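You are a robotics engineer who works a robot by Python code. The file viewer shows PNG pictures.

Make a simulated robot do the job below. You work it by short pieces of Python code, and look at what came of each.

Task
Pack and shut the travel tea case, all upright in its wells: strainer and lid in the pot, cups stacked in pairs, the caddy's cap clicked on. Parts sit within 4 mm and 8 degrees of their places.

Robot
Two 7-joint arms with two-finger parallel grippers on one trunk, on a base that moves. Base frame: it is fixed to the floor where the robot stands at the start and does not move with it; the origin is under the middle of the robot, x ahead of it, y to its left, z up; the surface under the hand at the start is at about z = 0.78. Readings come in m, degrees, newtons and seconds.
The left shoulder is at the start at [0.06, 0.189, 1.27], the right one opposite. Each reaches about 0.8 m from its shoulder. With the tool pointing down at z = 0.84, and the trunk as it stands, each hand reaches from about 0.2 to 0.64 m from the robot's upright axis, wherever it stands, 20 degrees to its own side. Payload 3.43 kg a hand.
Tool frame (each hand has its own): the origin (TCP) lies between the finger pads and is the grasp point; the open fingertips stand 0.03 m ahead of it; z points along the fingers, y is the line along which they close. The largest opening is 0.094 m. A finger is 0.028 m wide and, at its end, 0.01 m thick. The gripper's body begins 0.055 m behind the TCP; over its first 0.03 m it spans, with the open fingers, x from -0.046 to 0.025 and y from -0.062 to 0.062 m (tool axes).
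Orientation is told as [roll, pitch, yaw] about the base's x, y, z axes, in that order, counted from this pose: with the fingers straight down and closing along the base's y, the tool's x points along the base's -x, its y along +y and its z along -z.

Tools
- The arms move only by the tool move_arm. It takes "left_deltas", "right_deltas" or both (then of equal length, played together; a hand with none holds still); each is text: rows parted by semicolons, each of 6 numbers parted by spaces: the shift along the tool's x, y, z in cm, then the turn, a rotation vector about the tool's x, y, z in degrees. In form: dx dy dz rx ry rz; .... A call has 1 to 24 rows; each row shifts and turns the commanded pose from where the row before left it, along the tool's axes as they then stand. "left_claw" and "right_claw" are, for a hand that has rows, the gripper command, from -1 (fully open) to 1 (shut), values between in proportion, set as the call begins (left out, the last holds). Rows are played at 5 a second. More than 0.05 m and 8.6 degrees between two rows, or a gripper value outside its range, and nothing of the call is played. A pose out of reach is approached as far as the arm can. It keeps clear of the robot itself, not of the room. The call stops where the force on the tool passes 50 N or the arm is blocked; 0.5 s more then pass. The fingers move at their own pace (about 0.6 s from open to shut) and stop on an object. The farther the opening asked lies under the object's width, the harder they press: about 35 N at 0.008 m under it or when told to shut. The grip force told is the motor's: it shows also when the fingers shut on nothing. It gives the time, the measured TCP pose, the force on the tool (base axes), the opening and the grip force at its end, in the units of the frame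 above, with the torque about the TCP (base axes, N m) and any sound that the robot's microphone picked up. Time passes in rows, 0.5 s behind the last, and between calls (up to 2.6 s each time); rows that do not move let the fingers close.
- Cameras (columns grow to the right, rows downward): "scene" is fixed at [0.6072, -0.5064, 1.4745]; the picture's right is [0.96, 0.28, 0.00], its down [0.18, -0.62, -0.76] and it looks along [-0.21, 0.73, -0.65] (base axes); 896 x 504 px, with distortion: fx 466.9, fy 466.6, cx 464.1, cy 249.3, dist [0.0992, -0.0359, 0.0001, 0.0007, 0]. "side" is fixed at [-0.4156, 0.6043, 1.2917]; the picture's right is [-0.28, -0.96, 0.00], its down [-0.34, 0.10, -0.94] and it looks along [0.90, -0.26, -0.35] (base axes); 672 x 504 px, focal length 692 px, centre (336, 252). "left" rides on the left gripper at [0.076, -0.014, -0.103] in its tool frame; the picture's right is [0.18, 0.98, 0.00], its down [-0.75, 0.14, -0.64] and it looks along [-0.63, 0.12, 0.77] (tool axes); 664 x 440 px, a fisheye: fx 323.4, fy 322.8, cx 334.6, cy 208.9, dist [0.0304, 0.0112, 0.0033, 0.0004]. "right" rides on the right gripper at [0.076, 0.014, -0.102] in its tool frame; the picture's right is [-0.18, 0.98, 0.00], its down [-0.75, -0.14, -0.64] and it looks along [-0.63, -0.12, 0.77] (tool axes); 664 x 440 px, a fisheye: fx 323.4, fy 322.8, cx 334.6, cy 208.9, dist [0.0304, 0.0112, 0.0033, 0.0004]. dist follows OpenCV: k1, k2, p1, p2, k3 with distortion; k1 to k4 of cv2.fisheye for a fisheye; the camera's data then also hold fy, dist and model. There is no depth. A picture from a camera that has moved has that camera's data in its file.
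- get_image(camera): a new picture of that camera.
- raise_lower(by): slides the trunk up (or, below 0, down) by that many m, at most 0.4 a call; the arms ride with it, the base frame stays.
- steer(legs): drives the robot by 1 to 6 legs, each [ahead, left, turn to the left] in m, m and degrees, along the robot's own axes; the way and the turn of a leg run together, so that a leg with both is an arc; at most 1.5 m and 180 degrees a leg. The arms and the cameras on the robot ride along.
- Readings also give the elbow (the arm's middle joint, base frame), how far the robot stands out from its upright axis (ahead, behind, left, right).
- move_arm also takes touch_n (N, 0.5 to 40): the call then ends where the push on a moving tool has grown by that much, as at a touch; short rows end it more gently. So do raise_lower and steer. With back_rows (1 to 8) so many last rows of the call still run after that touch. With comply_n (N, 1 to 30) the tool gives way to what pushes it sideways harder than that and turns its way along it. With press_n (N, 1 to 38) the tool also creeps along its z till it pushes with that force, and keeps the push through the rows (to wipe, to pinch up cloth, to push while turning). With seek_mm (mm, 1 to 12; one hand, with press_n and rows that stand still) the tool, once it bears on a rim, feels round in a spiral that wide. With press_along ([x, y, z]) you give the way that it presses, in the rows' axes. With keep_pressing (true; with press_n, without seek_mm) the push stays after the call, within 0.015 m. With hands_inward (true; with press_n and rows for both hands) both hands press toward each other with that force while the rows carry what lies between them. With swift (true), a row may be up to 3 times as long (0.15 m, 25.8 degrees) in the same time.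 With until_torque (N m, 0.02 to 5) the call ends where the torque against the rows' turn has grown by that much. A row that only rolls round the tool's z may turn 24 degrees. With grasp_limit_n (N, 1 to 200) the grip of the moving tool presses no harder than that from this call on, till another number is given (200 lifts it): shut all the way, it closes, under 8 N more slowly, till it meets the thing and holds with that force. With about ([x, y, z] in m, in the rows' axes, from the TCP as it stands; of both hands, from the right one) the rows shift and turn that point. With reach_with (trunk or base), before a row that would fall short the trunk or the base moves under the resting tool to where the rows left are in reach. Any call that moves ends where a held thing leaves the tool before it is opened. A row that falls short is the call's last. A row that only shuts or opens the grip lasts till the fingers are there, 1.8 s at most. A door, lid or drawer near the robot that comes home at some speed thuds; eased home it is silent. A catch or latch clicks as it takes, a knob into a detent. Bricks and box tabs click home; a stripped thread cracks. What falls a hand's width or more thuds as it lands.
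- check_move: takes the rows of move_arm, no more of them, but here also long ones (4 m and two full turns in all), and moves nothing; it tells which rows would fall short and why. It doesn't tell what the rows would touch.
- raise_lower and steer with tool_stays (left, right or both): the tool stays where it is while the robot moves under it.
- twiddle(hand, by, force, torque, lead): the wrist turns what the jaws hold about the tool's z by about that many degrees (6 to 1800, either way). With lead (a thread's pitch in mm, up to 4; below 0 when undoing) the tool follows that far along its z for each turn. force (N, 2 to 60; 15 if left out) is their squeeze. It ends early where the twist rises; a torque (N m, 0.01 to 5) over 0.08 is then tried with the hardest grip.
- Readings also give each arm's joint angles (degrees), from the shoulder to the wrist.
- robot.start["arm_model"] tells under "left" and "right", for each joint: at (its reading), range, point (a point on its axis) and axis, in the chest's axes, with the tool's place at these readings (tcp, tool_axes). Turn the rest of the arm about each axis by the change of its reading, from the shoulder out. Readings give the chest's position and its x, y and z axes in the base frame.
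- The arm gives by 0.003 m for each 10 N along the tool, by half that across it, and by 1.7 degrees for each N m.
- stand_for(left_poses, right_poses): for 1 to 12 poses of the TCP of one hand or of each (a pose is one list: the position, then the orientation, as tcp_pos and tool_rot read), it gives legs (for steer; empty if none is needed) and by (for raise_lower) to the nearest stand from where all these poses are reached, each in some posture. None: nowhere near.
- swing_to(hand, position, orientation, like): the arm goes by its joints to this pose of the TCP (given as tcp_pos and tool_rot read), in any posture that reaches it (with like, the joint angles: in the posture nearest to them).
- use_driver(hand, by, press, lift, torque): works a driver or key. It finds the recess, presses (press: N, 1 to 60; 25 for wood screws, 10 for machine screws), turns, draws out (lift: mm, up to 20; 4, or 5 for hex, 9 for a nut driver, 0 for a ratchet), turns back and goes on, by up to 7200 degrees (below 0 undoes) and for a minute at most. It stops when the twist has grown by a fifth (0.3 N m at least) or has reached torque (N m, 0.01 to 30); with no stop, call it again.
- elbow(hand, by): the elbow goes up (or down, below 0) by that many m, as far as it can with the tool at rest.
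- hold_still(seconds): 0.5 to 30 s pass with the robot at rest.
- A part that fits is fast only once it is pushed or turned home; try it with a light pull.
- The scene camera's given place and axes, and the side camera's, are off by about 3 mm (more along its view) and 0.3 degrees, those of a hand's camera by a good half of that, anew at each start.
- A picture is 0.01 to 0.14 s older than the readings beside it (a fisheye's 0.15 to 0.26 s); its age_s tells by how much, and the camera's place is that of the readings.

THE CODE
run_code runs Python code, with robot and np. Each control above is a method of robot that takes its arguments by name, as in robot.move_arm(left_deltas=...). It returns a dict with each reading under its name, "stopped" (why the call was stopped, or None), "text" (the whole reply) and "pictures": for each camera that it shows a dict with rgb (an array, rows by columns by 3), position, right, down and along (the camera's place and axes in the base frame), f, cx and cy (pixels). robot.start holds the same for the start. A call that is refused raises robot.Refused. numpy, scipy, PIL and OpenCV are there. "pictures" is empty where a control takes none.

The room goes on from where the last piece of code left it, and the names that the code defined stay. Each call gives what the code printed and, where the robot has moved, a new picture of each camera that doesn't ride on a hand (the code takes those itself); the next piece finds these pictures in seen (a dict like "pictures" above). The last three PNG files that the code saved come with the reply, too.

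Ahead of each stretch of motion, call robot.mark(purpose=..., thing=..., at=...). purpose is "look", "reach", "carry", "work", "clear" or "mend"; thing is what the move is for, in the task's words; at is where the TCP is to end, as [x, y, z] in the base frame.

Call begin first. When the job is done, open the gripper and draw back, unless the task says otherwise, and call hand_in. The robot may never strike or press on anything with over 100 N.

Request:
begin()

```text
The code runs in /workdir/runs/start0.
time: 0.0
left_tcp_pos: [0.1742, 0.5291, 1.0809]
left_tool_rot: [0.0, 0.0, 0.0]
left_wrist_force: [-0.9, 0.2, 0.7]
left_wrist_torque: [-0.02, -0.06, 0.02]
left_finger_gap: 0.0941
left_gripper_force: 0.1
left_joint angles: [71.6, 20.0, 25.9, 104.4, 0.0, 29.7, -71.6]
left_elbow: [0.1209, 0.3718, 1.5042]
right_tcp_pos: [0.349, 0.003, 1.0742]
right_tool_rot: [-0.1, 0.0, 0.0]
right_wrist_force: [0.6, -0.4, 0.0]
right_wrist_torque: [0.0, -0.03, 0.01]
right_finger_gap: 0.0939
right_gripper_force: 0.1
right_joint angles: [-33.3, 23.4, 19.6, 111.2, 0.1, 25.8, 33.2]
right_elbow: [0.2216, -0.0816, 1.5068]
trunk travel left (down, up): [-0.842, 0.148]
robot x, y, heading: [-0.002, -0.0008, -0.1]
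stands out: [0.404, 0.23, 0.591, 0.278]
chest position: [0.0013, 0.0018, 1.2696]
chest axes: [[1.0, 0.0, -0.0007], [0.0, 1.0, -0.0016], [0.0007, 0.0016, 1.0]]
at 0 s; pictures: scene, side
```

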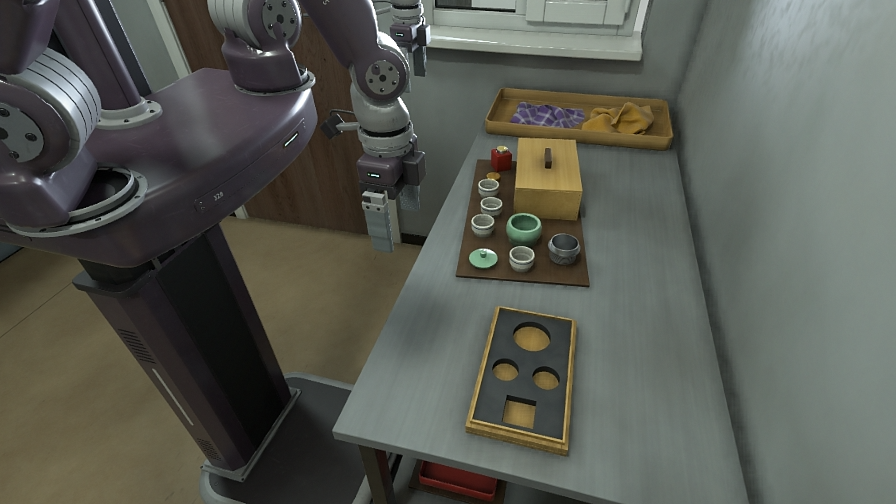

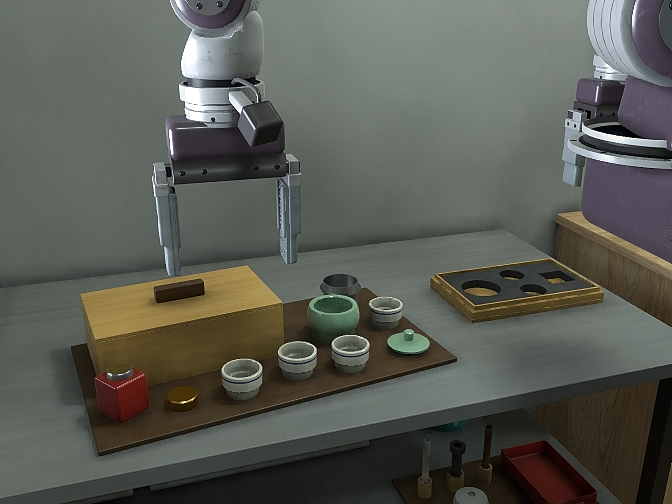

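```python
import cv2, json
from PIL import Image
print(robot.start.keys())
print(robot.start['text'] if 'text' in robot.start else '')
print(robot.start['arm_model'])
P={}
for c in ['scene','side','left','right']:
    r=robot.get_image(camera=c)
    p=r['pictures'][c]; P[c]=p
    print(c,{k:v for k,v in p.items() if k!='rgb'})
def crop(img,x0,y0,x1,y1,s,name):
    im=Image.fromarray(np.asarray(img)[y0:y1,x0:x1].astype(np.uint8)).resize(((x1-x0)*s,(y1-y0)*s),Image.BICUBIC)
    im.save(name)
crop(P['scene']['rgb'],440,125,610,295,6,'a.png')
Image.fromarray(P['left']['rgb']).save('l.png')
Image.fromarray(P['right']['rgb']).save('r.png')
```

```text
dict_keys(['stopped', 'text', 'time', 'left_tcp_pos', 'left_tool_rot', 'left_wrist_force', 'left_wrist_torque', 'left_finger_gap', 'left_gripper_force', 'left_joint angles', 'left_elbow', 'right_tcp_pos', 'right_tool_rot', 'right_wrist_force', 'right_wrist_torque', 'right_finger_gap', 'right_gripper_force', 'right_joint angles', 'right_elbow', 'trunk travel left (down, up)', 'robot x, y, heading', 'stands out', 'chest position', 'chest axes', 'pictures', 'arm_model'])
time: 0.0
left_tcp_pos: [0.1742, 0.5291, 1.0809]
left_tool_rot: [0.0, 0.0, 0.0]
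left_wrist_force: [-0.9, 0.2, 0.7]
left_wrist_torque: [-0.02, -0.06, 0.02]
left_finger_gap: 0.0941
left_gripper_force: 0.1
left_joint angles: [71.6, 20.0, 25.9, 104.4, 0.0, 29.7, -71.6]
left_elbow: [0.1209, 0.3718, 1.5042]
right_tcp_pos: [0.349, 0.003, 1.0742]
right_tool_rot: [-0.1, 0.0, 0.0]
right_wrist_force: [0.6, -0.4, 0.0]
right_wrist_torque: [0.0, -0.03, 0.01]
right_finger_gap: 0.0939
right_gripper_force: 0.1
right_joint angles: [-33.3, 23.4, 19.6, 111.2, 0.1, 25.8, 33.2]
right_elbow: [0.2216, -0.0816, 1.5068]
trunk travel left (down, up): [-0.842, 0.148]
robot x, y, heading: [-0.002, -0.0008, -0.1]
stands out: [0.404, 0.23, 0.591, 0.278]
chest position: [0.0013, 0.0018, 1.2696]
chest axes: [[1.0, 0.0, -0.0007], [0.0, 1.0, -0.0016], [0.0007, 0.0016, 1.0]]
{'left': {'at': [71.58, 20.0, 25.92, 104.37, -0.02, 29.68, -71.56], 'range': [[-129.0, 129.0], [-18.0, 155.0], [-26.0, 95.0], [2.0, 147.0], [-164.0, 164.0], [-115.0, 55.0], [-172.0, 172.0]], 'point': [[0.0591, 0.187, -0.0993], [0.0591, 0.1868, 0.0007], [0.0761, 0.2381, 0.15], [0.1197, 0.369, 0.2358], [0.1428, 0.4384, 0.178], [0.1717, 0.5252, 0.0184], [0.1718, 0.5253, -0.0516]], 'axis': [[-0.0007, -0.0016, 1.0], [-0.9488, 0.316, -0.0002], [-0.9488, 0.316, -0.0002], [-0.9488, 0.316, -0.0002], [-0.1573, -0.4716, 0.8677], [-0.9487, 0.3163, 0.0], [-0.0007, -0.0021, 1.0]], 'slides': [False, False, False, False, False, False, False], 'tcp': [0.1719, 0.5256, -0.1866], 'tool_axes': [[-1.0, 0.0, -0.0007], [0.0, 1.0, 0.0021], [0.0007, 0.0021, -1.0]]}, 'right': {'at': [-33.27, 23.39, 19.58, 111.19, 0.06, 25.84, 33.21], 'range': [[-129.0, 129.0], [-18.0, 155.0], [-26.0, 95.0], [2.0, 147.0], [-164.0, 164.0], [-115.0, 55.0], [-172.0, 172.0]], 'point': [[0.0591, -0.1907, -0.0999], [0.0591, -0.1908, 0.0001], [0.1117, -0.1565, 0.1459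], [0.2233, -0.0834, 0.2387], [0.281, -0.0455, 0.176], [0.3481, -0.0012, 0.0106], [0.3482, -0.0011, -0.0594]], 'axis': [[0.0007, 0.0016, -1.0], [-0.5485, 0.8361, 0.0009], [-0.5485, 0.8361, 0.0009], [-0.5485, 0.8361, 0.0009], [0.3652, 0.2406, -0.8993], [-0.5478, 0.8366, 0.0014], [0.0006, 0.002, -1.0]], 'slides': [False, False, False, False, False, False, False], 'tcp': [0.3483, -0.0008, -0.1944], 'tool_axes': [[-1.0, -0.0001, -0.0006], [-0.0001, 1.0, 0.002], [0.0006, 0.002, -1.0]]}}
scene {'position': array([ 0.6072, -0.5064,  1.4745]), 'right': array([0.9608, 0.2772, 0.    ]), 'down': array([ 0.179 , -0.6207, -0.7633]), 'along': array([-0.2116,  0.7334, -0.646 ]), 'f': 466.9, 'cx': 464.1, 'cy': 249.3, 'fy': 466.6, 'dist': array([ 0.0992, -0.0359,  0.0001,  0.0007,  0.    ]), 'model': 'radial', 'age_s': 0.042}
side {'position': array([-0.4156,  0.6043,  1.2917]), 'right': array([-0.281 , -0.9597,  0.    ]), 'down': array([-0.3405,  0.0997, -0.935 ]), 'along': array([ 0.8973, -0.2627, -0.3547]), 'f': 692.4, 'cx': 336.0, 'cy': 252.0, 'age_s': 0.032}
left {'position': array([0.097 , 0.5153, 1.1822]), 'right': array([-1.859e-01,  9.826e-01, -3.000e-04]), 'down': array([0.7555, 0.1431, 0.6393]), 'along': array([ 0.6283,  0.1187, -0.769 ]), 'f': 323.4, 'cx': 334.6, 'cy': 208.9, 'fy': 322.8, 'dist': array([0.0304, 0.0112, 0.0033, 0.0004]), 'model': 'fisheye', 'age_s': 0.254}
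right {'position': array([0.2757, 0.0175, 1.1759]), 'right': array([ 0.1848,  0.9827, -0.0017]), 'down': array([ 0.755 , -0.1408,  0.6405]), 'along': array([ 0.6291, -0.1197, -0.768 ]), 'f': 323.4, 'cx': 334.6, 'cy': 208.9, 'fy': 322.8, 'dist': array([0.0304, 0.0112, 0.0033, 0.0004]), 'model': 'fisheye', 'age_s': 0.194}
at 0 s; pictures: a.png, l.png, r.png
```

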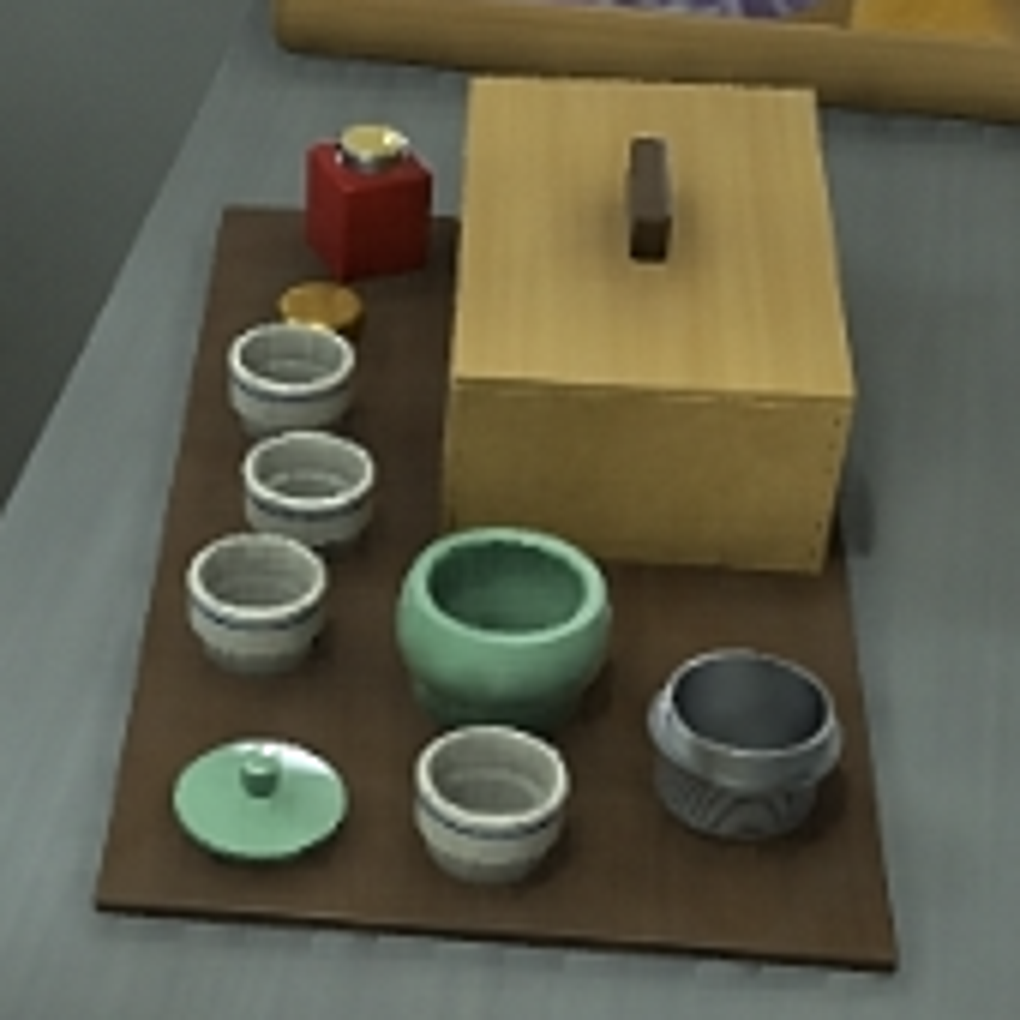

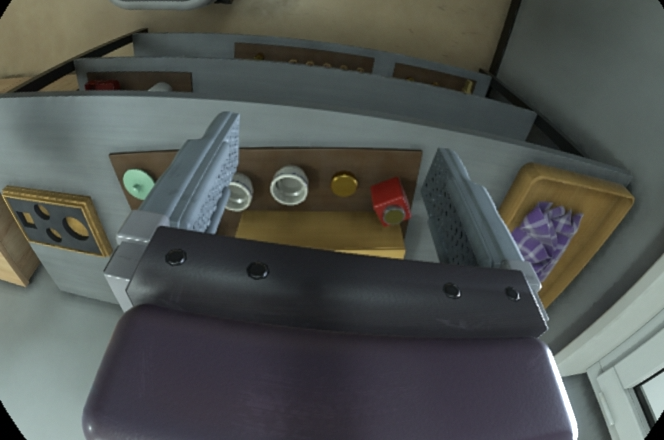

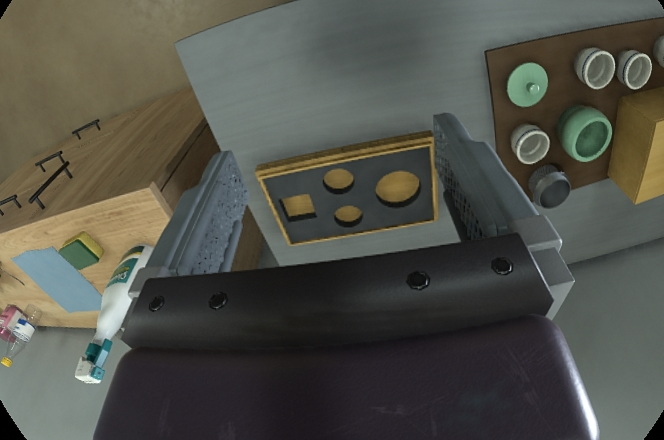

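```python
from PIL import ImageDraw
from scipy.optimize import least_squares
from scipy.spatial.transform import Rotation as Rot
def camR(p):
    R=np.array([p['right'],p['down'],p['along']],float)
    U,S,Vt=np.linalg.svd(R); return U@Vt
def proj(p,X):
    X=np.atleast_2d(np.array(X,float)); c=(X-p['position'])@camR(p).T
    fx=p['f']; fy=p.get('fy',fx); m=p.get('model')
    if m=='fisheye':
        r=np.hypot(c[:,0],c[:,1]); th=np.arctan2(r,c[:,2]); k=p['dist']
        td=th*(1+k[0]*th**2+k[1]*th**4+k[2]*th**6+k[3]*th**8)
        x=c[:,0]/np.maximum(r,1e-12)*td; y=c[:,1]/np.maximum(r,1e-12)*td
    else:
        x=c[:,0]/c[:,2]; y=c[:,1]/c[:,2]
        if m=='radial':
            k1,k2,p1,p2,k3=p['dist']; r2=x*x+y*y; d=1+k1*r2+k2*r2**2+k3*r2**3
            x,y=x*d+2*p1*x*y+p2*(r2+2*x*x), y*d+p1*(r2+2*y*y)+2*p2*x*y
    return np.stack([fx*x+p['cx'],fy*y+p['cy']],1)
def ray(p,uv):
    uv=np.atleast_2d(np.array(uv,float)); fx=p['f']; fy=p.get('fy',fx); m=p.get('model')
    x=(uv[:,0]-p['cx'])/fx; y=(uv[:,1]-p['cy'])/fy
    if m=='fisheye':
        td=np.hypot(x,y); th=td.copy(); k=p['dist']
        for i in range(30): th=td/(1+k[0]*th**2+k[1]*th**4+k[2]*th**6+k[3]*th**8)
        s=np.sin(th)/np.maximum(td,1e-12); d=np.stack([x*s,y*s,np.cos(th)],1)
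    else:
        if m=='radial':
            k1,k2,p1,p2,k3=p['dist']; x0,y0=x.copy(),y.copy()
            for i in range(30):
                r2=x*x+y*y; dd=1+k1*r2+k2*r2**2+k3*r2**3
                x,y=(x0-2*p1*x*y-p2*(r2+2*x*x))/dd,(y0-p1*(r2+2*y*y)-2*p2*x*y)/dd
        d=np.stack([x,y,np.ones_like(x)],1); d/=np.linalg.norm(d,axis=1)[:,None]
    return d@camR(p)
def onz(p,uv,z):
    d=ray(p,uv); t=(z-p['position'][2])/d[:,2]; return p['position']+d*t[:,None]
def tri(obs):
    A=np.zeros((3,3)); b=np.zeros(3)
    for p,uv in obs:
        d=ray(p,uv)[0]; M=np.eye(3)-np.outer(d,d); A+=M; b+=M@p['position']
    X=np.linalg.solve(A,b)
    return X,[np.round(proj(p,X)[0]-uv,1) for p,uv in obs]
def zoom(p,x0,y0,x1,y1,s,name,curves=[],pts=[],grid=10,gain=1.0):
    a=np.asarray(p['rgb'])[y0:y1,x0:x1].astype(float)
    if gain!=1: a=255*(a/255)**(1/gain)
    im=Image.fromarray(a.clip(0,255).astype(np.uint8)).resize(((x1-x0)*s,(y1-y0)*s),Image.BICUBIC)
    d=ImageDraw.Draw(im)
    f=lambda uv:[((u-x0+0.5)*s,(v-y0+0.5)*s) for u,v in uv]
    if grid:
        for u in range((x0//grid+1)*grid,x1,grid):
            X=(u-x0+.5)*s; d.line([(X,0),(X,6)],fill=(255,255,0)); d.text((X-8,8),str(u),fill=(255,255,0))
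        for v in range((y0//grid+1)*grid,y1,grid):
            Y=(v-y0+.5)*s; d.line([(0,Y),(6,Y)],fill=(255,255,0)); d.text((8,Y-5),str(v),fill=(255,255,0))
    cols=[(255,0,0),(0,255,255),(255,0,255),(0,255,0),(255,255,0),(0,80,255)]
    for i,c in enumerate(curves):
        d.line(f(proj(p,c)),fill=cols[i%6],width=1)
    for q in pts:
        (u,v),=f([q]); d.ellipse([u-1.5,v-1.5,u+1.5,v+1.5],fill=(255,0,0))
    im.save(name); return im
P0=dict(P)
zoom(P['scene'],455,295,595,465,6,'a.png')
zoom(P['side'],60,250,300,470,5,'b.png')
zoom(P['side'],270,255,470,395,6,'c.png')
```

```text
at 0 s; pictures: a.png, b.png, c.png
```

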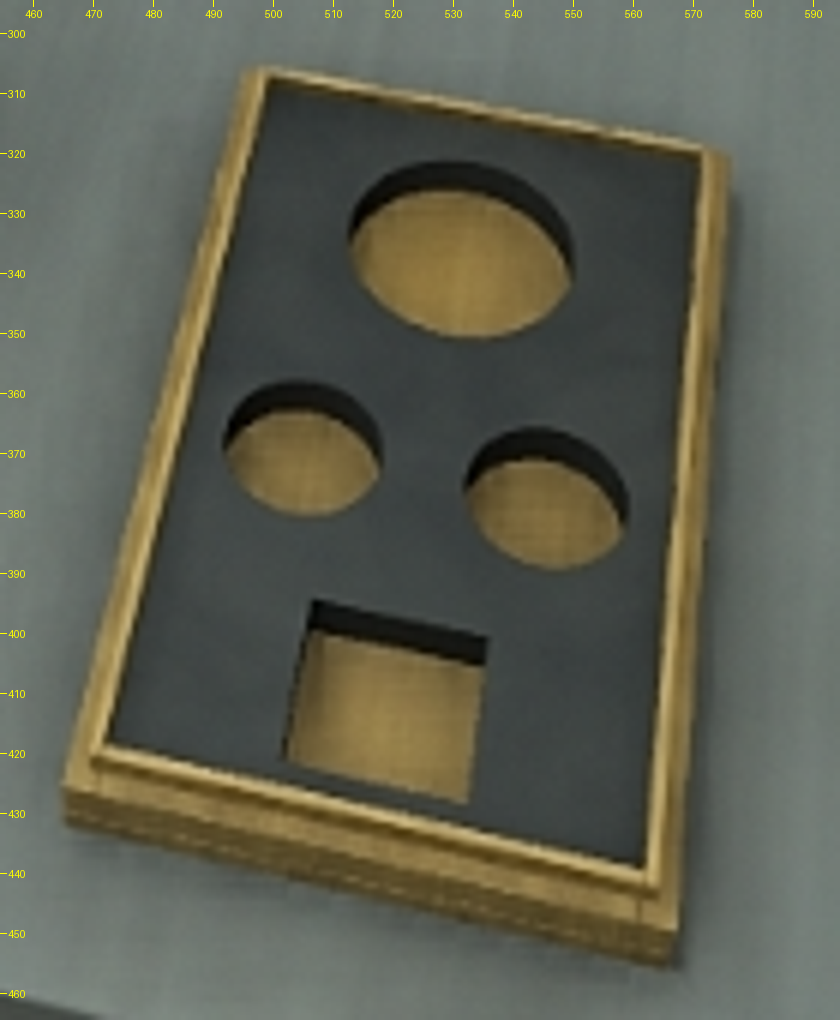

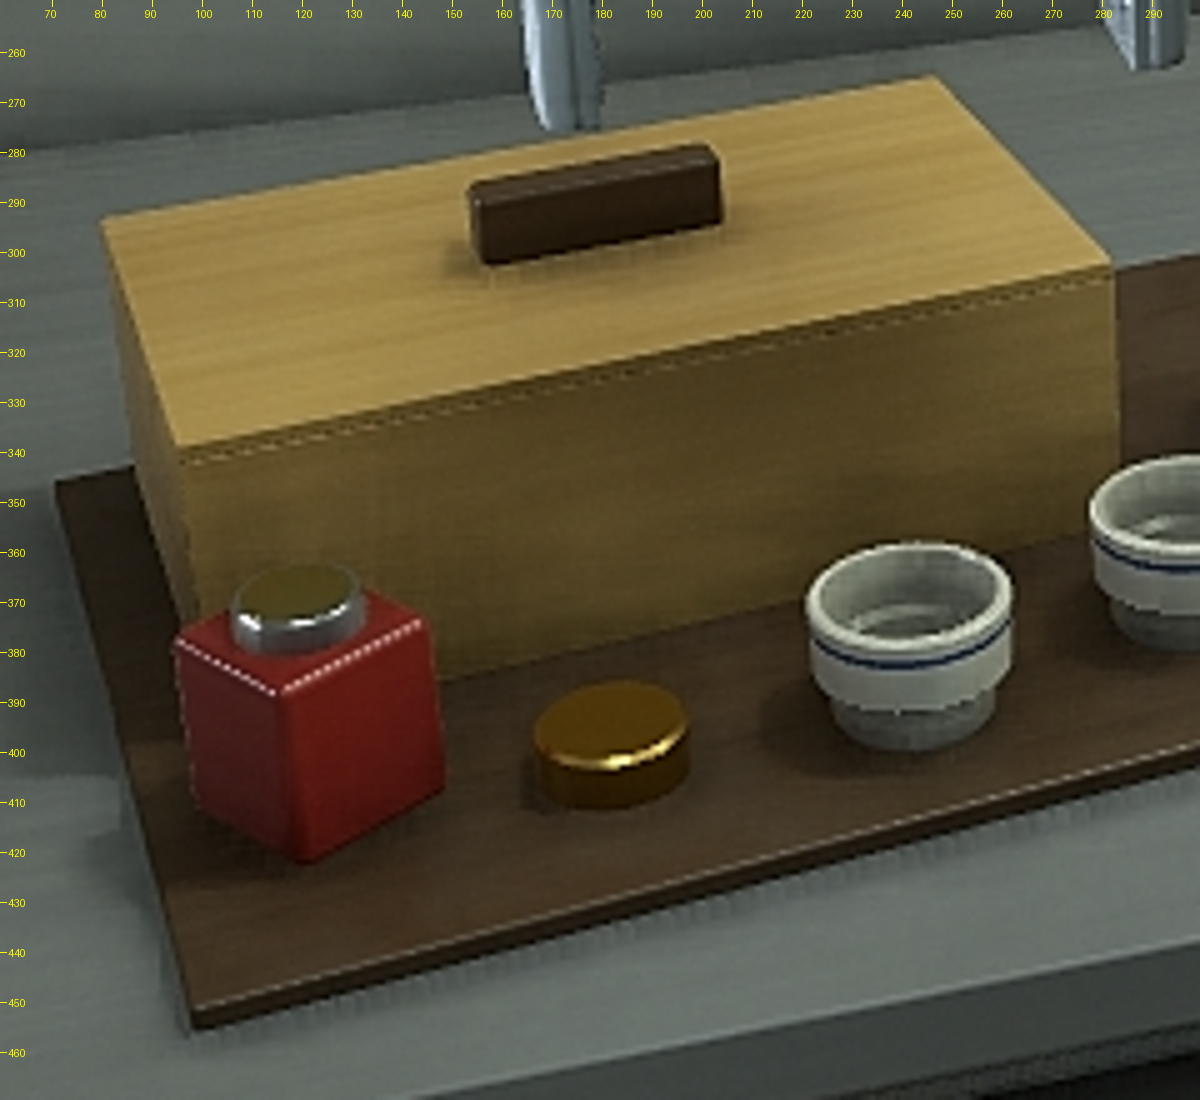

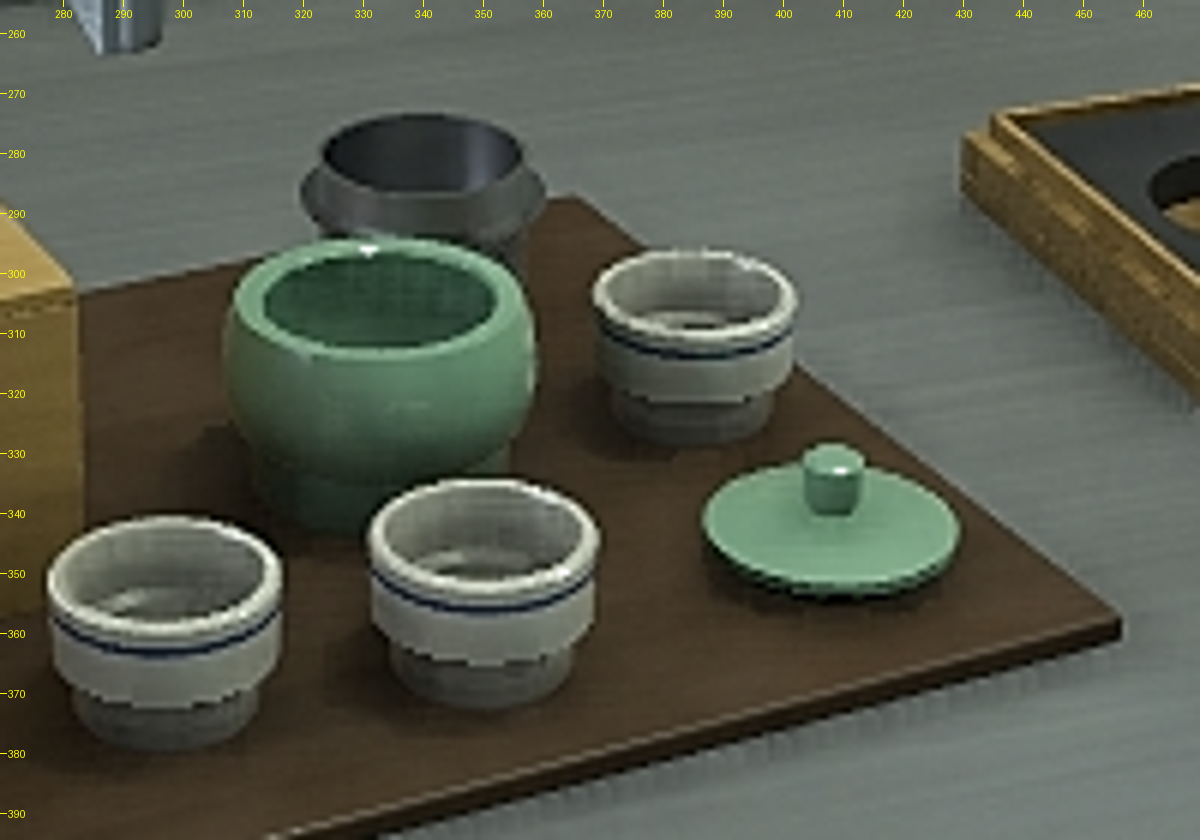

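```python
zoom(P['side'],420,250,615,335,6,'a.png')
zoom(P['right'],245,115,455,260,6,'b.png')
zoom(P['right'],475,10,664,220,5,'c.png')
```

```text
at 0 s; pictures: a.png, b.png, c.png
```

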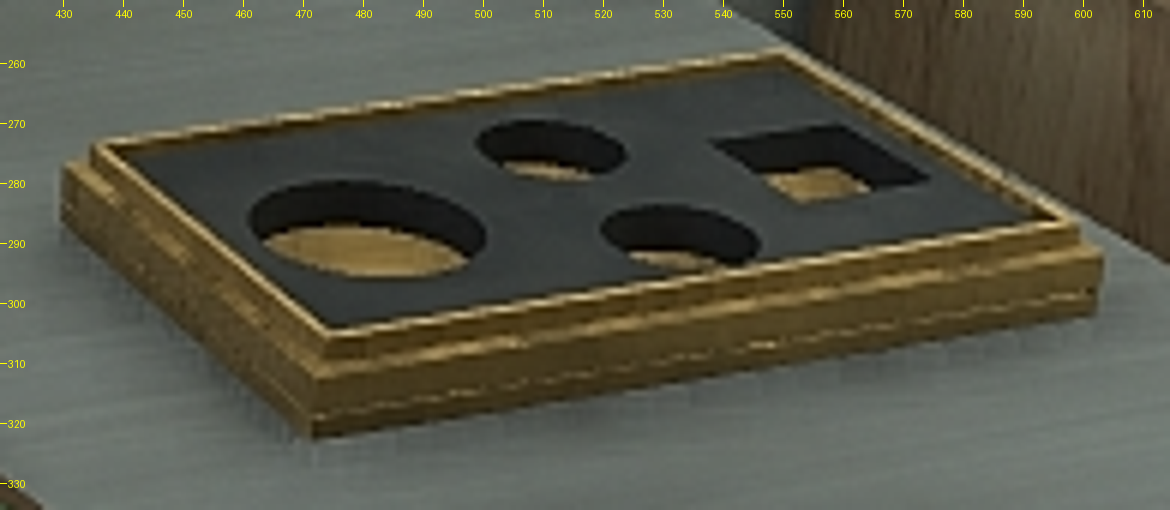

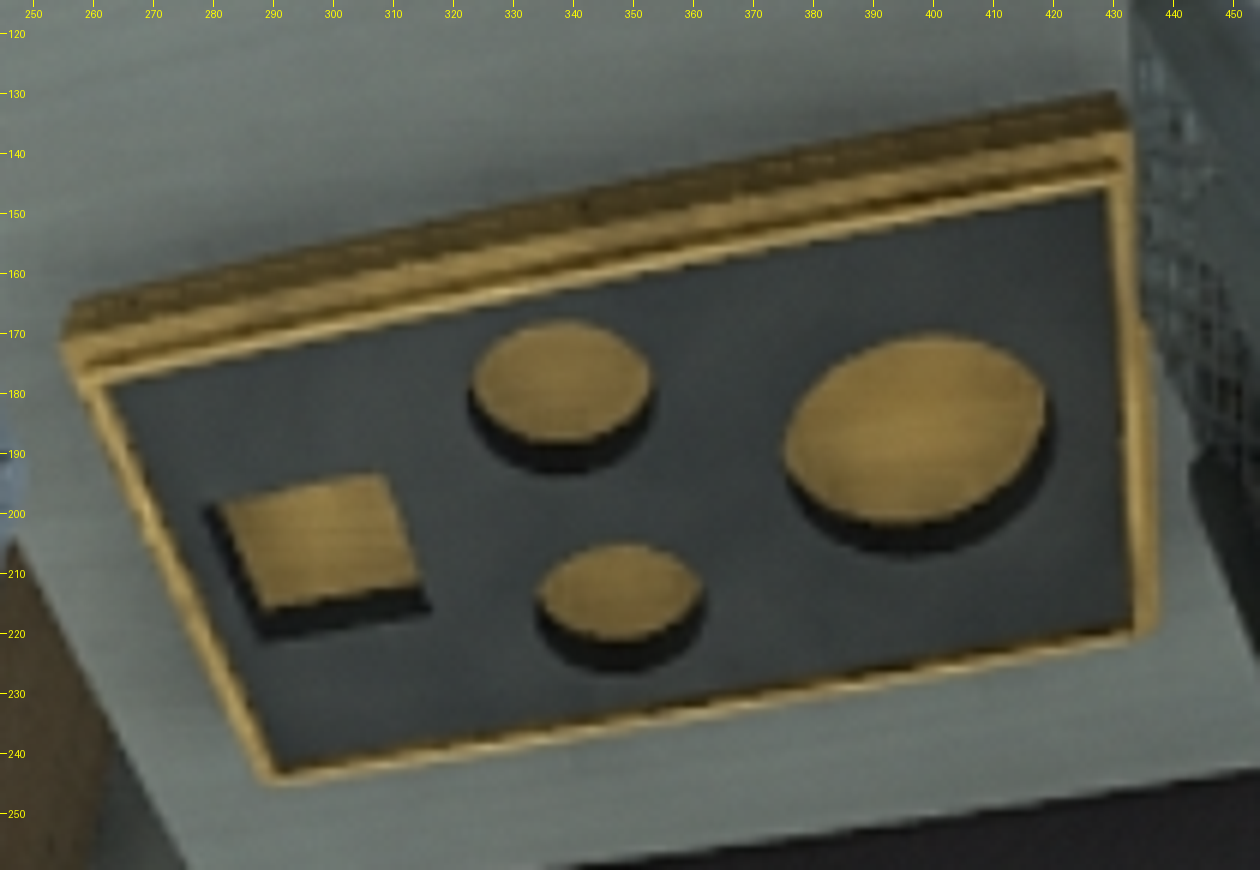

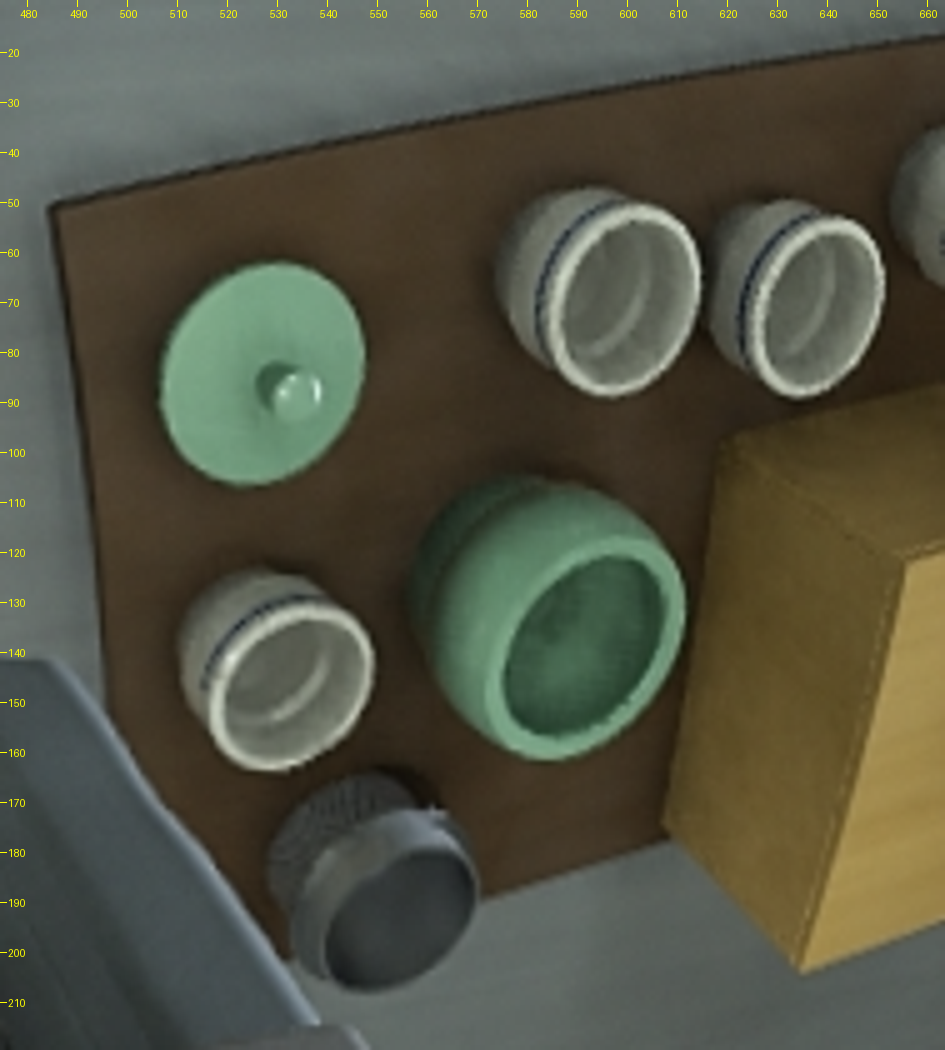

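```python
zoom(P['left'],215,135,435,265,6,'a.png')
zoom(P['left'],0,135,200,265,6,'b.png')
zoom(P['scene'],450,130,600,295,7,'c.png')
```

```text
at 0 s; pictures: a.png, b.png, c.png
```

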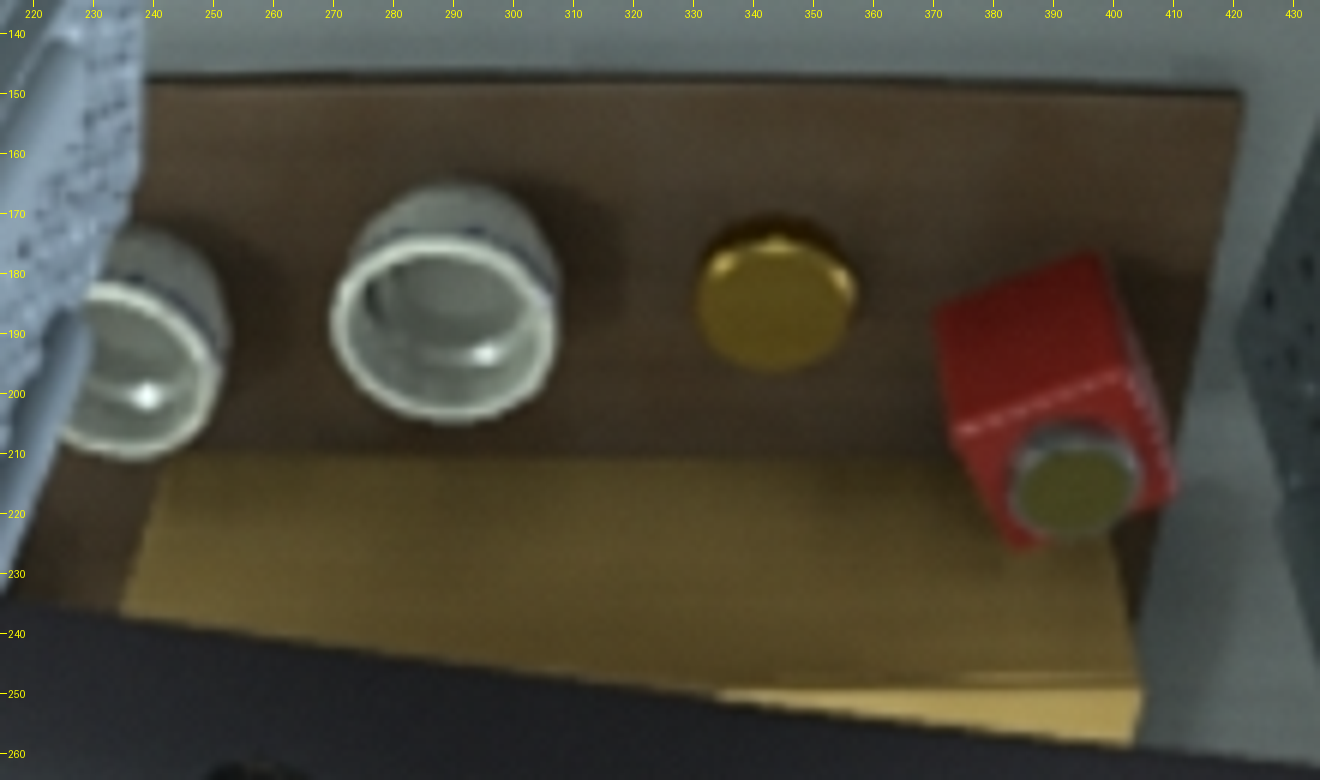

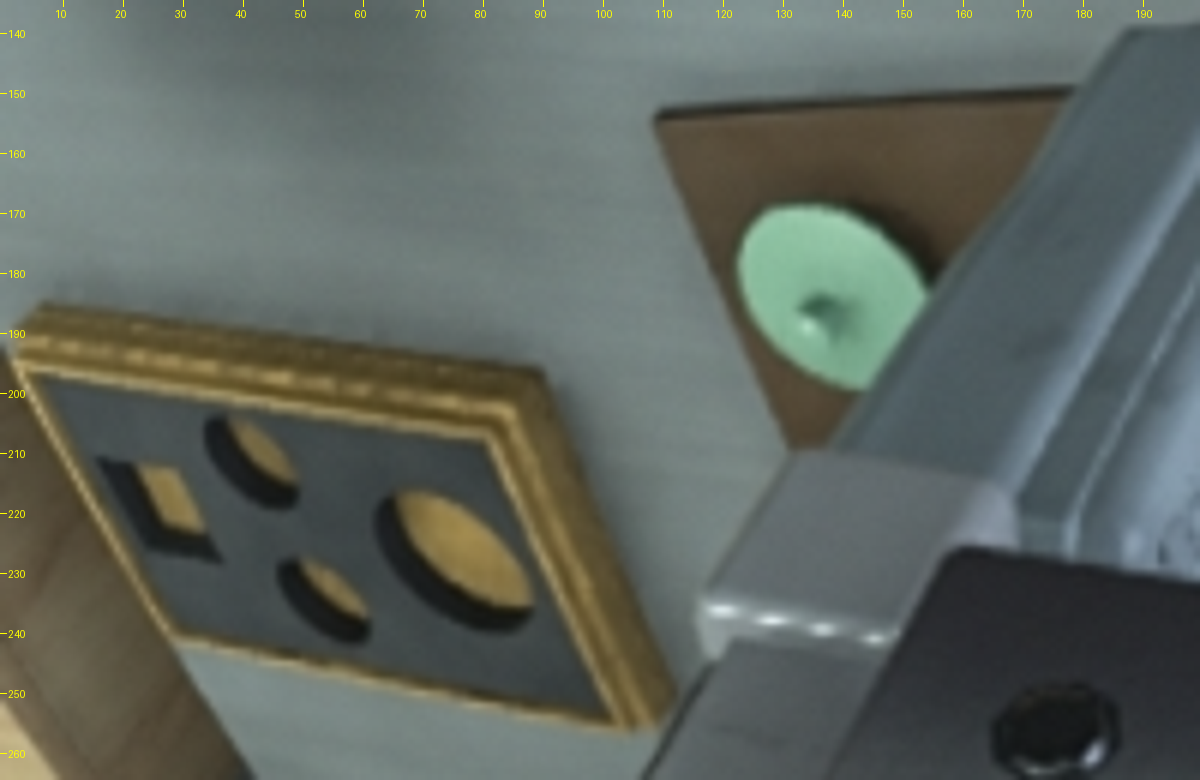

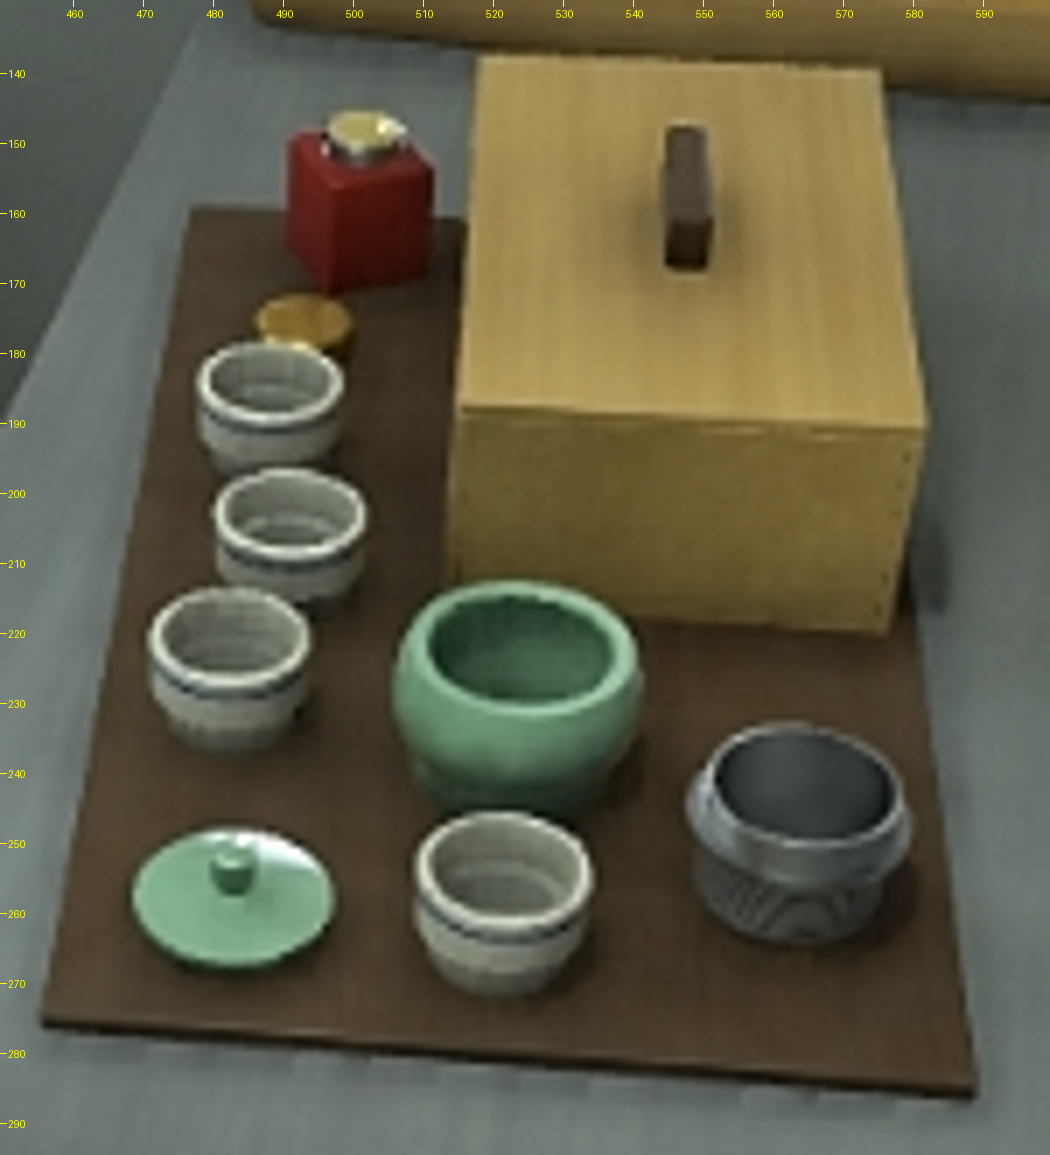

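```python
np.set_printoptions(precision=4,suppress=True,linewidth=160)
def cv_(x0,y0,s): return lambda X,Y:(x0+X/s-0.5,y0+Y/s-0.5)
sc=cv_(450,130,7); sa=cv_(455,295,6); db=cv_(60,250,5); dc=cv_(270,255,6); da=cv_(420,250,6); rb=cv_(245,115,6); rc=cv_(475,10,5); la=cv_(215,135,6); lb=cv_(0,135,6)
F={
'mat--':{'scene':sc(42,1020),'side':dc(1122,619),'right':rc(56,211),'left':lb(657,121)},
'mat+-':{'scene':sc(975,1085),'side':dc(575,196)},
'mat-+':{'scene':sc(192,206),'side':db(191,1012),'left':la(1243,100)},
'cov--':{'scene':sc(459,403),'side':db(1112,262),'right':rc(904,563)},
'cov+-':{'scene':sc(927,424),'side':db(932,75),'right':rc(802,973)},
'cov++':{'scene':sc(880,69),'side':db(101,219)},
'cov-+':{'scene':sc(478,56),'side':db(178,446),'left':la(1143,689)},
'covb+-':{'scene':sc(888,634),'right':rc(664,828)},
'cadb--':{'scene':sc(328,294),'side':db(447,788),'left':la(933,309)},
'cadb-+':{'side':db(305,866),'left':la(1097,251)},
'cadt--':{'scene':sc(329,182),'side':db(427,620),'left':la(955,433)},
'cadt-+':{'scene':sc(288,140),'side':db(279,693),'left':la(1127,371)},
'cadt++':{'side':db(175,638),'left':la(1178,495)},
'cadt+-':{'scene':sc(433,167),'left':la(1015,553)},
'lip-+':{'side':da(328,339),'scene':sa(259,66),'right':rb(1122,170),'left':lb(497,432)},
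'lip++':{'side':da(92,143),'scene':sa(714,145),'right':rb(1146,637),'left':lb(630,731)},
'lip+-':{'side':da(785,47),'scene':sa(660,885),'right':rb(266,787),'left':lb(172,640)},
'lip--':{'side':da(1080,222),'scene':sa(91,753),'right':rb(78,381),'left':lb(12,360)},
'bot--':{'side':da(1098,314),'scene':sa(65,825),'right':rb(72,302)},
'bot-+':{'side':da(314,441),'right':rb(1117,90)},
'sq++':{'side':da(709,142),'scene':sa(491,637),'right':rb(433,612),'left':lb(224,565)},
'sq+-':{'side':da(840,124),'scene':sa(468,803),'right':rb(262,643)},
'sq--':{'side':da(933,182),'scene':sa(279,760),'right':rb(201,505),'left':lb(96,456)},
'sq-+':{'side':da(797,204),'scene':sa(312,598),'right':rb(384,472)},
}
for k,o in F.items():
    X,e=tri([(P0[c],uv) for c,uv in o.items()]); print(k,X,e)
cams=['scene','side','left','right']
def adj(p,d):
    q=dict(p); R=camR(p)@Rot.from_rotvec(d[3:]).as_matrix().T
    q['position']=p['position']+d[:3]; q['right'],q['down'],q['along']=R; return q
names=list(F)
def res(x):
    r=[]; C={}
    for i,c in enumerate(cams):
        d=x[6*i:6*i+6]; C[c]=adj(P0[c],d); k=1 if i<2 else 0.7
        r+=list(d[:3]/(0.003*k))+list(d[3:]/np.radians(0.3*k))
    for j,n in enumerate(names):
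        X=x[24+3*j:27+3*j]
        for c,uv in F[n].items(): r+=list((proj(C[c],X)[0]-uv)/0.5)
    return np.array(r)
x0=np.concatenate([np.zeros(24)]+[tri([(P0[c],uv) for c,uv in F[n].items()])[0] for n in names])
s=least_squares(res,x0,x_scale=0.001)
print(s.cost,len(s.fun))
for i,c in enumerate(cams): print(c,s.x[6*i:6*i+3]*1000,np.degrees(s.x[6*i+3:6*i+6]))
for j,n in enumerate(names): print(n,s.x[24+3*j:27+3*j])
D={c:s.x[6*i:6*i+6] for i,c in enumerate(cams)}
C0={c:adj(P0[c],D[c]) for c in cams}
```

```text
mat-- [0.3836 0.1891 0.7847] [array([-1.7, -0.4]), array([-0.8,  4.8]), array([0.8, 2.4]), array([-2.1,  3. ])]
mat+- [0.6624 0.2333 0.7915] [array([ 0.3, -0.3]), array([0.3, 0.3])]
mat-+ [0.3001 0.681  0.7865] [array([-1.2, -0.2]), array([0.9, 4.3]), array([-0.1,  5.2])]
cov-- [0.46   0.4268 0.8737] [array([-1.2, -0.1]), array([0.7, 3.1]), array([1.3, 4.4])]
cov+- [0.6111 0.4538 0.8749] [array([-1.4, -0.1]), array([0.1, 3.2]), array([0.6, 4.2])]
cov++ [0.5729 0.7028 0.8764] [array([ 0.3, -0.6]), array([0.7, 1. ])]
cov-+ [0.4168 0.6782 0.872 ] [array([-1. , -0.2]), array([0.1, 5.3]), array([-0.8,  5.5])]
covb+- [0.6148 0.4653 0.7787] [array([-0.3,  0.6]), array([0.7, 0.5])]
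cadb-- [0.3727 0.6212 0.7899] [array([-1.2, -0. ]), array([0.2, 4. ]), array([-0.4,  4.9])]
cadb-+ [0.3306 0.6523 0.8053] [array([2.1, 0.8]), array([1.5, 1.1])]
cadt-- [0.3713 0.6216 0.8398] [array([-1. , -0.1]), array([0.1, 4.1]), array([-0.6,  4.8])]
cadt-+ [0.3472 0.6562 0.8382] [array([-0.8, -0.6]), array([0.8, 5. ]), array([-0.7,  4.7])]
cadt++ [0.3646 0.6766 0.8515] [array([2.8, 1.6]), array([2. , 1.8])]
cadt+- [0.4073 0.6501 0.8329] [array([-1. ,  1.1]), array([1. , 2.5])]
lip-+ [0.4941 0.1073 0.806 ] [array([-1.2,  4.7]), array([-1.8,  0.1]), array([0.8, 2.2]), array([-2.1,  3. ])]
lip++ [0.6364 0.1129 0.8063] [array([-1. ,  4.7]), array([-2.6,  0.6]), array([0.2, 2.1]), array([-1.2,  3.6])]
lip+- [ 0.6481 -0.1303  0.8061] [array([-1.3,  4.5]), array([-2.6,  0.6]), array([0.5, 2. ]), array([-1.6,  2.6])]
lip-- [ 0.5055 -0.1363  0.8062] [array([-1.3,  4.1]), array([-2.3,  0.2]), array([0.5, 1.4]), array([-1.6,  2.7])]
bot-- [ 0.5005 -0.1427  0.7826] [array([-1.1,  1.9]), array([-2.3, -0.7]), array([-0.6,  3.4])]
bot-+ [0.4821 0.1117 0.7885] [array([1.3, 1. ]), array([1.4, 1.3])]
sq++ [ 0.5971 -0.0722  0.8015] [array([-1.3,  4.2]), array([-2.9,  0.2]), array([-0.2,  2.4]), array([-1. ,  2.7])]
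sq+- [ 0.5999 -0.1198  0.8043] [array([-1. ,  2.4]), array([-2.2, -0.7]), array([-0.8,  3.8])]
sq-- [ 0.5519 -0.1207  0.8008] [array([-0.9,  4.4]), array([-2. , -0.2]), array([0.2, 2.1]), array([-1.5,  2.4])]
sq-+ [ 0.5506 -0.0741  0.8042] [array([-0.6,  2.2]), array([-1.9, -0.7]), array([-0.4,  3.7])]
17.337686310615457 168
scene [-0.7508 -0.5253 -2.2854] [-0.104   0.277   0.0012]
side [-0.9321  0.0449 -3.8679] [-0.1186  0.4177  0.1823]
left [-0.1354  0.2973  3.0362] [-0.0479 -0.1801 -0.0162]
right [ 0.96   -0.0619 -0.0211] [-0.0278 -0.0626 -0.0718]
mat-- [0.383  0.1887 0.7817]
mat+- [0.6583 0.2366 0.7817]
mat-+ [0.2981 0.6826 0.781 ]
cov-- [0.4587 0.429  0.8675]
cov+- [0.6102 0.456  0.8684]
cov++ [0.5683 0.7059 0.8671]
cov-+ [0.4151 0.6796 0.8676]
covb+- [0.6111 0.4564 0.7831]
cadb-- [0.3713 0.6224 0.7843]
cadb-+ [0.3448 0.6574 0.7853]
cadt-- [0.3703 0.6229 0.8345]
cadt-+ [0.3459 0.6579 0.8335]
cadt++ [0.3811 0.6832 0.8326]
cadt+- [0.4063 0.6482 0.8336]
lip-+ [0.4938 0.1066 0.8032]
lip++ [0.6362 0.1126 0.8033]
lip+- [ 0.6475 -0.1308  0.804 ]
lip-- [ 0.5051 -0.1372  0.8042]
bot-- [ 0.4994 -0.1429  0.7768]
bot-+ [0.4874 0.1118 0.7768]
sq++ [ 0.5969 -0.0727  0.7988]
sq+- [ 0.5992 -0.1197  0.7982]
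sq-- [ 0.5514 -0.1216  0.7984]
sq-+ [ 0.5498 -0.074   0.7982]
at 0 s; pictures: none, as the robot has not moved
```

```python
from scipy.ndimage import map_coordinates, gaussian_filter
def circ(x,y,z,r,a0=0,a1=360,n=60):
    a=np.radians(np.linspace(a0,a1,n)); return np.stack([x+r*np.cos(a),y+r*np.sin(a),np.full(n,z)],1)
G={
'cupA':({'scene':sc(271,381),'side':db(910,597),'left':la(443,330)},208/5),
'cupB':({'scene':sc(290,513),'side':dc(165,577),'right':rc(818,306)},235/6),
'cupC':({'scene':sc(230,636),'side':dc(485,537),'right':rc(625,298)},232/6),
'cupD':({'scene':sc(505,869),'side':dc(695,295),'right':rc(291,687)},205/6),
'pot':({'scene':sc(521,650),'side':dc(380,300),'right':rc(584,646)},234/6),
'str':({'scene':sc(803,785),'side':dc(423,154),'right':rc(400,920)},202/6),
'lid':({'scene':sc(233,897),'side':dc(831,521),'right':rc(263,374)},259/6),
'knob':({'scene':sc(234,860),'side':dc(833,459),'right':rc(296,394)},61/6),
'cap':({'scene':sc(305,322),'side':db(612,724),'left':la(776,303)},158/5),
'neck':({'scene':sc(363,131),'side':db(298,596),'left':la(1075,488)},132/5),
'wP':({'scene':sa(462,249),'side':da(367,230),'right':rb(918,446)},238/6),
'w1':({'scene':sa(303,448),'side':da(681,238),'right':rb(562,398)},161/6),
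'w2':({'scene':sa(547,499),'side':da(552,150),'right':rb(621,609)},152/6),
'handle':({'scene':sc(687,172),'side':db(592,170)},1),
}
E={}
for k,(o,w) in G.items():
    X,e=tri([(C0[c],uv) for c,uv in o.items()])
    dep=(X-C0['side']['position'])@C0['side']['along']
    u=proj(C0['side'],X)[0][0]; cs=np.cos(np.arctan((u-336)/692.4))
    E[k]=(X,w*dep/692.4*cs)
    print(k,X,'dia %.4f'%(E[k][1]),e)
```

```text
cupA [0.3762 0.5015 0.8181] dia 0.0539 [array([-0.2,  0.2]), array([ 0.2, -0.3]), array([0.5, 0.4])]
cupB [0.4028 0.4213 0.8181] dia 0.0537 [array([-0.3,  0. ]), array([-0.2,  0.1]), array([-0. ,  0.5])]
cupC [0.4006 0.3453 0.8184] dia 0.0541 [array([-0.3,  0.1]), array([-0.2,  0.1]), array([0.1, 0.5])]
cupD [0.5112 0.2531 0.8182] dia 0.0537 [array([-0.2,  0.1]), array([-0.1,  0.1]), array([0.2, 0.4])]
pot [0.498  0.343  0.8342] dia 0.0592 [array([-0.3,  0. ]), array([-0.1,  0.2]), array([0.1, 0.6])]
str [0.5934 0.3035 0.83  ] dia 0.0558 [array([-0.2,  0.1]), array([-0.1,  0.1]), array([0. , 0.3])]
lid [0.4279 0.2464 0.7932] dia 0.0637 [array([-0.1, -0.1]), array([0.2, 0.4]), array([0.2, 0.6])]
knob [0.4279 0.2465 0.8097] dia 0.0149 [array([-0.1, -0.5]), array([0.3, 0.8]), array([-0.3,  0.9])]
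cap [0.3706 0.5807 0.7959] dia 0.0396 [array([-0.4,  0.2]), array([-0.2,  0.2]), array([0.1, 0.9])]
neck [0.3761 0.6531 0.8424] dia 0.0312 [array([-0.1,  0. ]), array([-0.1,  0.1]), array([-0.1,  0.2])]
wP [0.568  0.0559 0.7969] dia 0.0674 [array([-0.2,  0. ]), array([0.1, 0.3]), array([0.2, 0.5])]
w1 [ 0.537  -0.0276  0.7978] dia 0.0446 [array([-0. , -0.1]), array([-0. ,  0.2]), array([-0.1,  0.2])]
w2 [ 0.6056 -0.0247  0.7976] dia 0.0446 [array([-0.1, -0.2]), array([-0.1,  0.2]), array([-0.2,  0.2])]
handle [0.5123 0.5678 0.8894] dia 0.0014 [array([ 0.1, -0.2]), array([0.2, 0.3])]
at 0 s; pictures: none, as the robot has not moved
```

```python
poses=[[0.574,-0.097,0.83,0,0,0],[0.606,-0.025,0.83,0,0,0],[0.512,0.568,0.90,0,0,90],[0.376,0.653,0.83,0,0,35],[0.593,0.304,0.83,0,0,0],[0.57,-0.012,1.0,0,0,90],[0.512,0.568,1.0,0,0,90]]
r=robot.stand_for(left_poses=poses); print(r['text'])
print(onz(C0['scene'],[(334,432),(478,133),(740,503)],0.778))
print(onz(C0['side'],[(0,485),(671,365)],0.778))
zoom(P0['scene'],170,330,520,504,3,'a.png',grid=20,gain=1.6)
zoom(P0['left'],0,0,560,140,2,'b.png',grid=20,gain=1.4)
zoom(P0['side'],0,380,672,504,2,'c.png',grid=20,gain=1.6)
```

```text
legs: [[0.0, 0.15, 0.0], [0.0, 0.0, -60.0]]
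by: -0.1
[[ 0.3029 -0.1978  0.778 ]
 [ 0.2577  0.8508  0.778 ]
 [ 0.8842 -0.1314  0.778 ]]
[[ 0.2718  0.7838  0.778 ]
 [ 0.2862 -0.1036  0.778 ]]
at 0 s; pictures: scene, side, a.png, b.png, c.png
```

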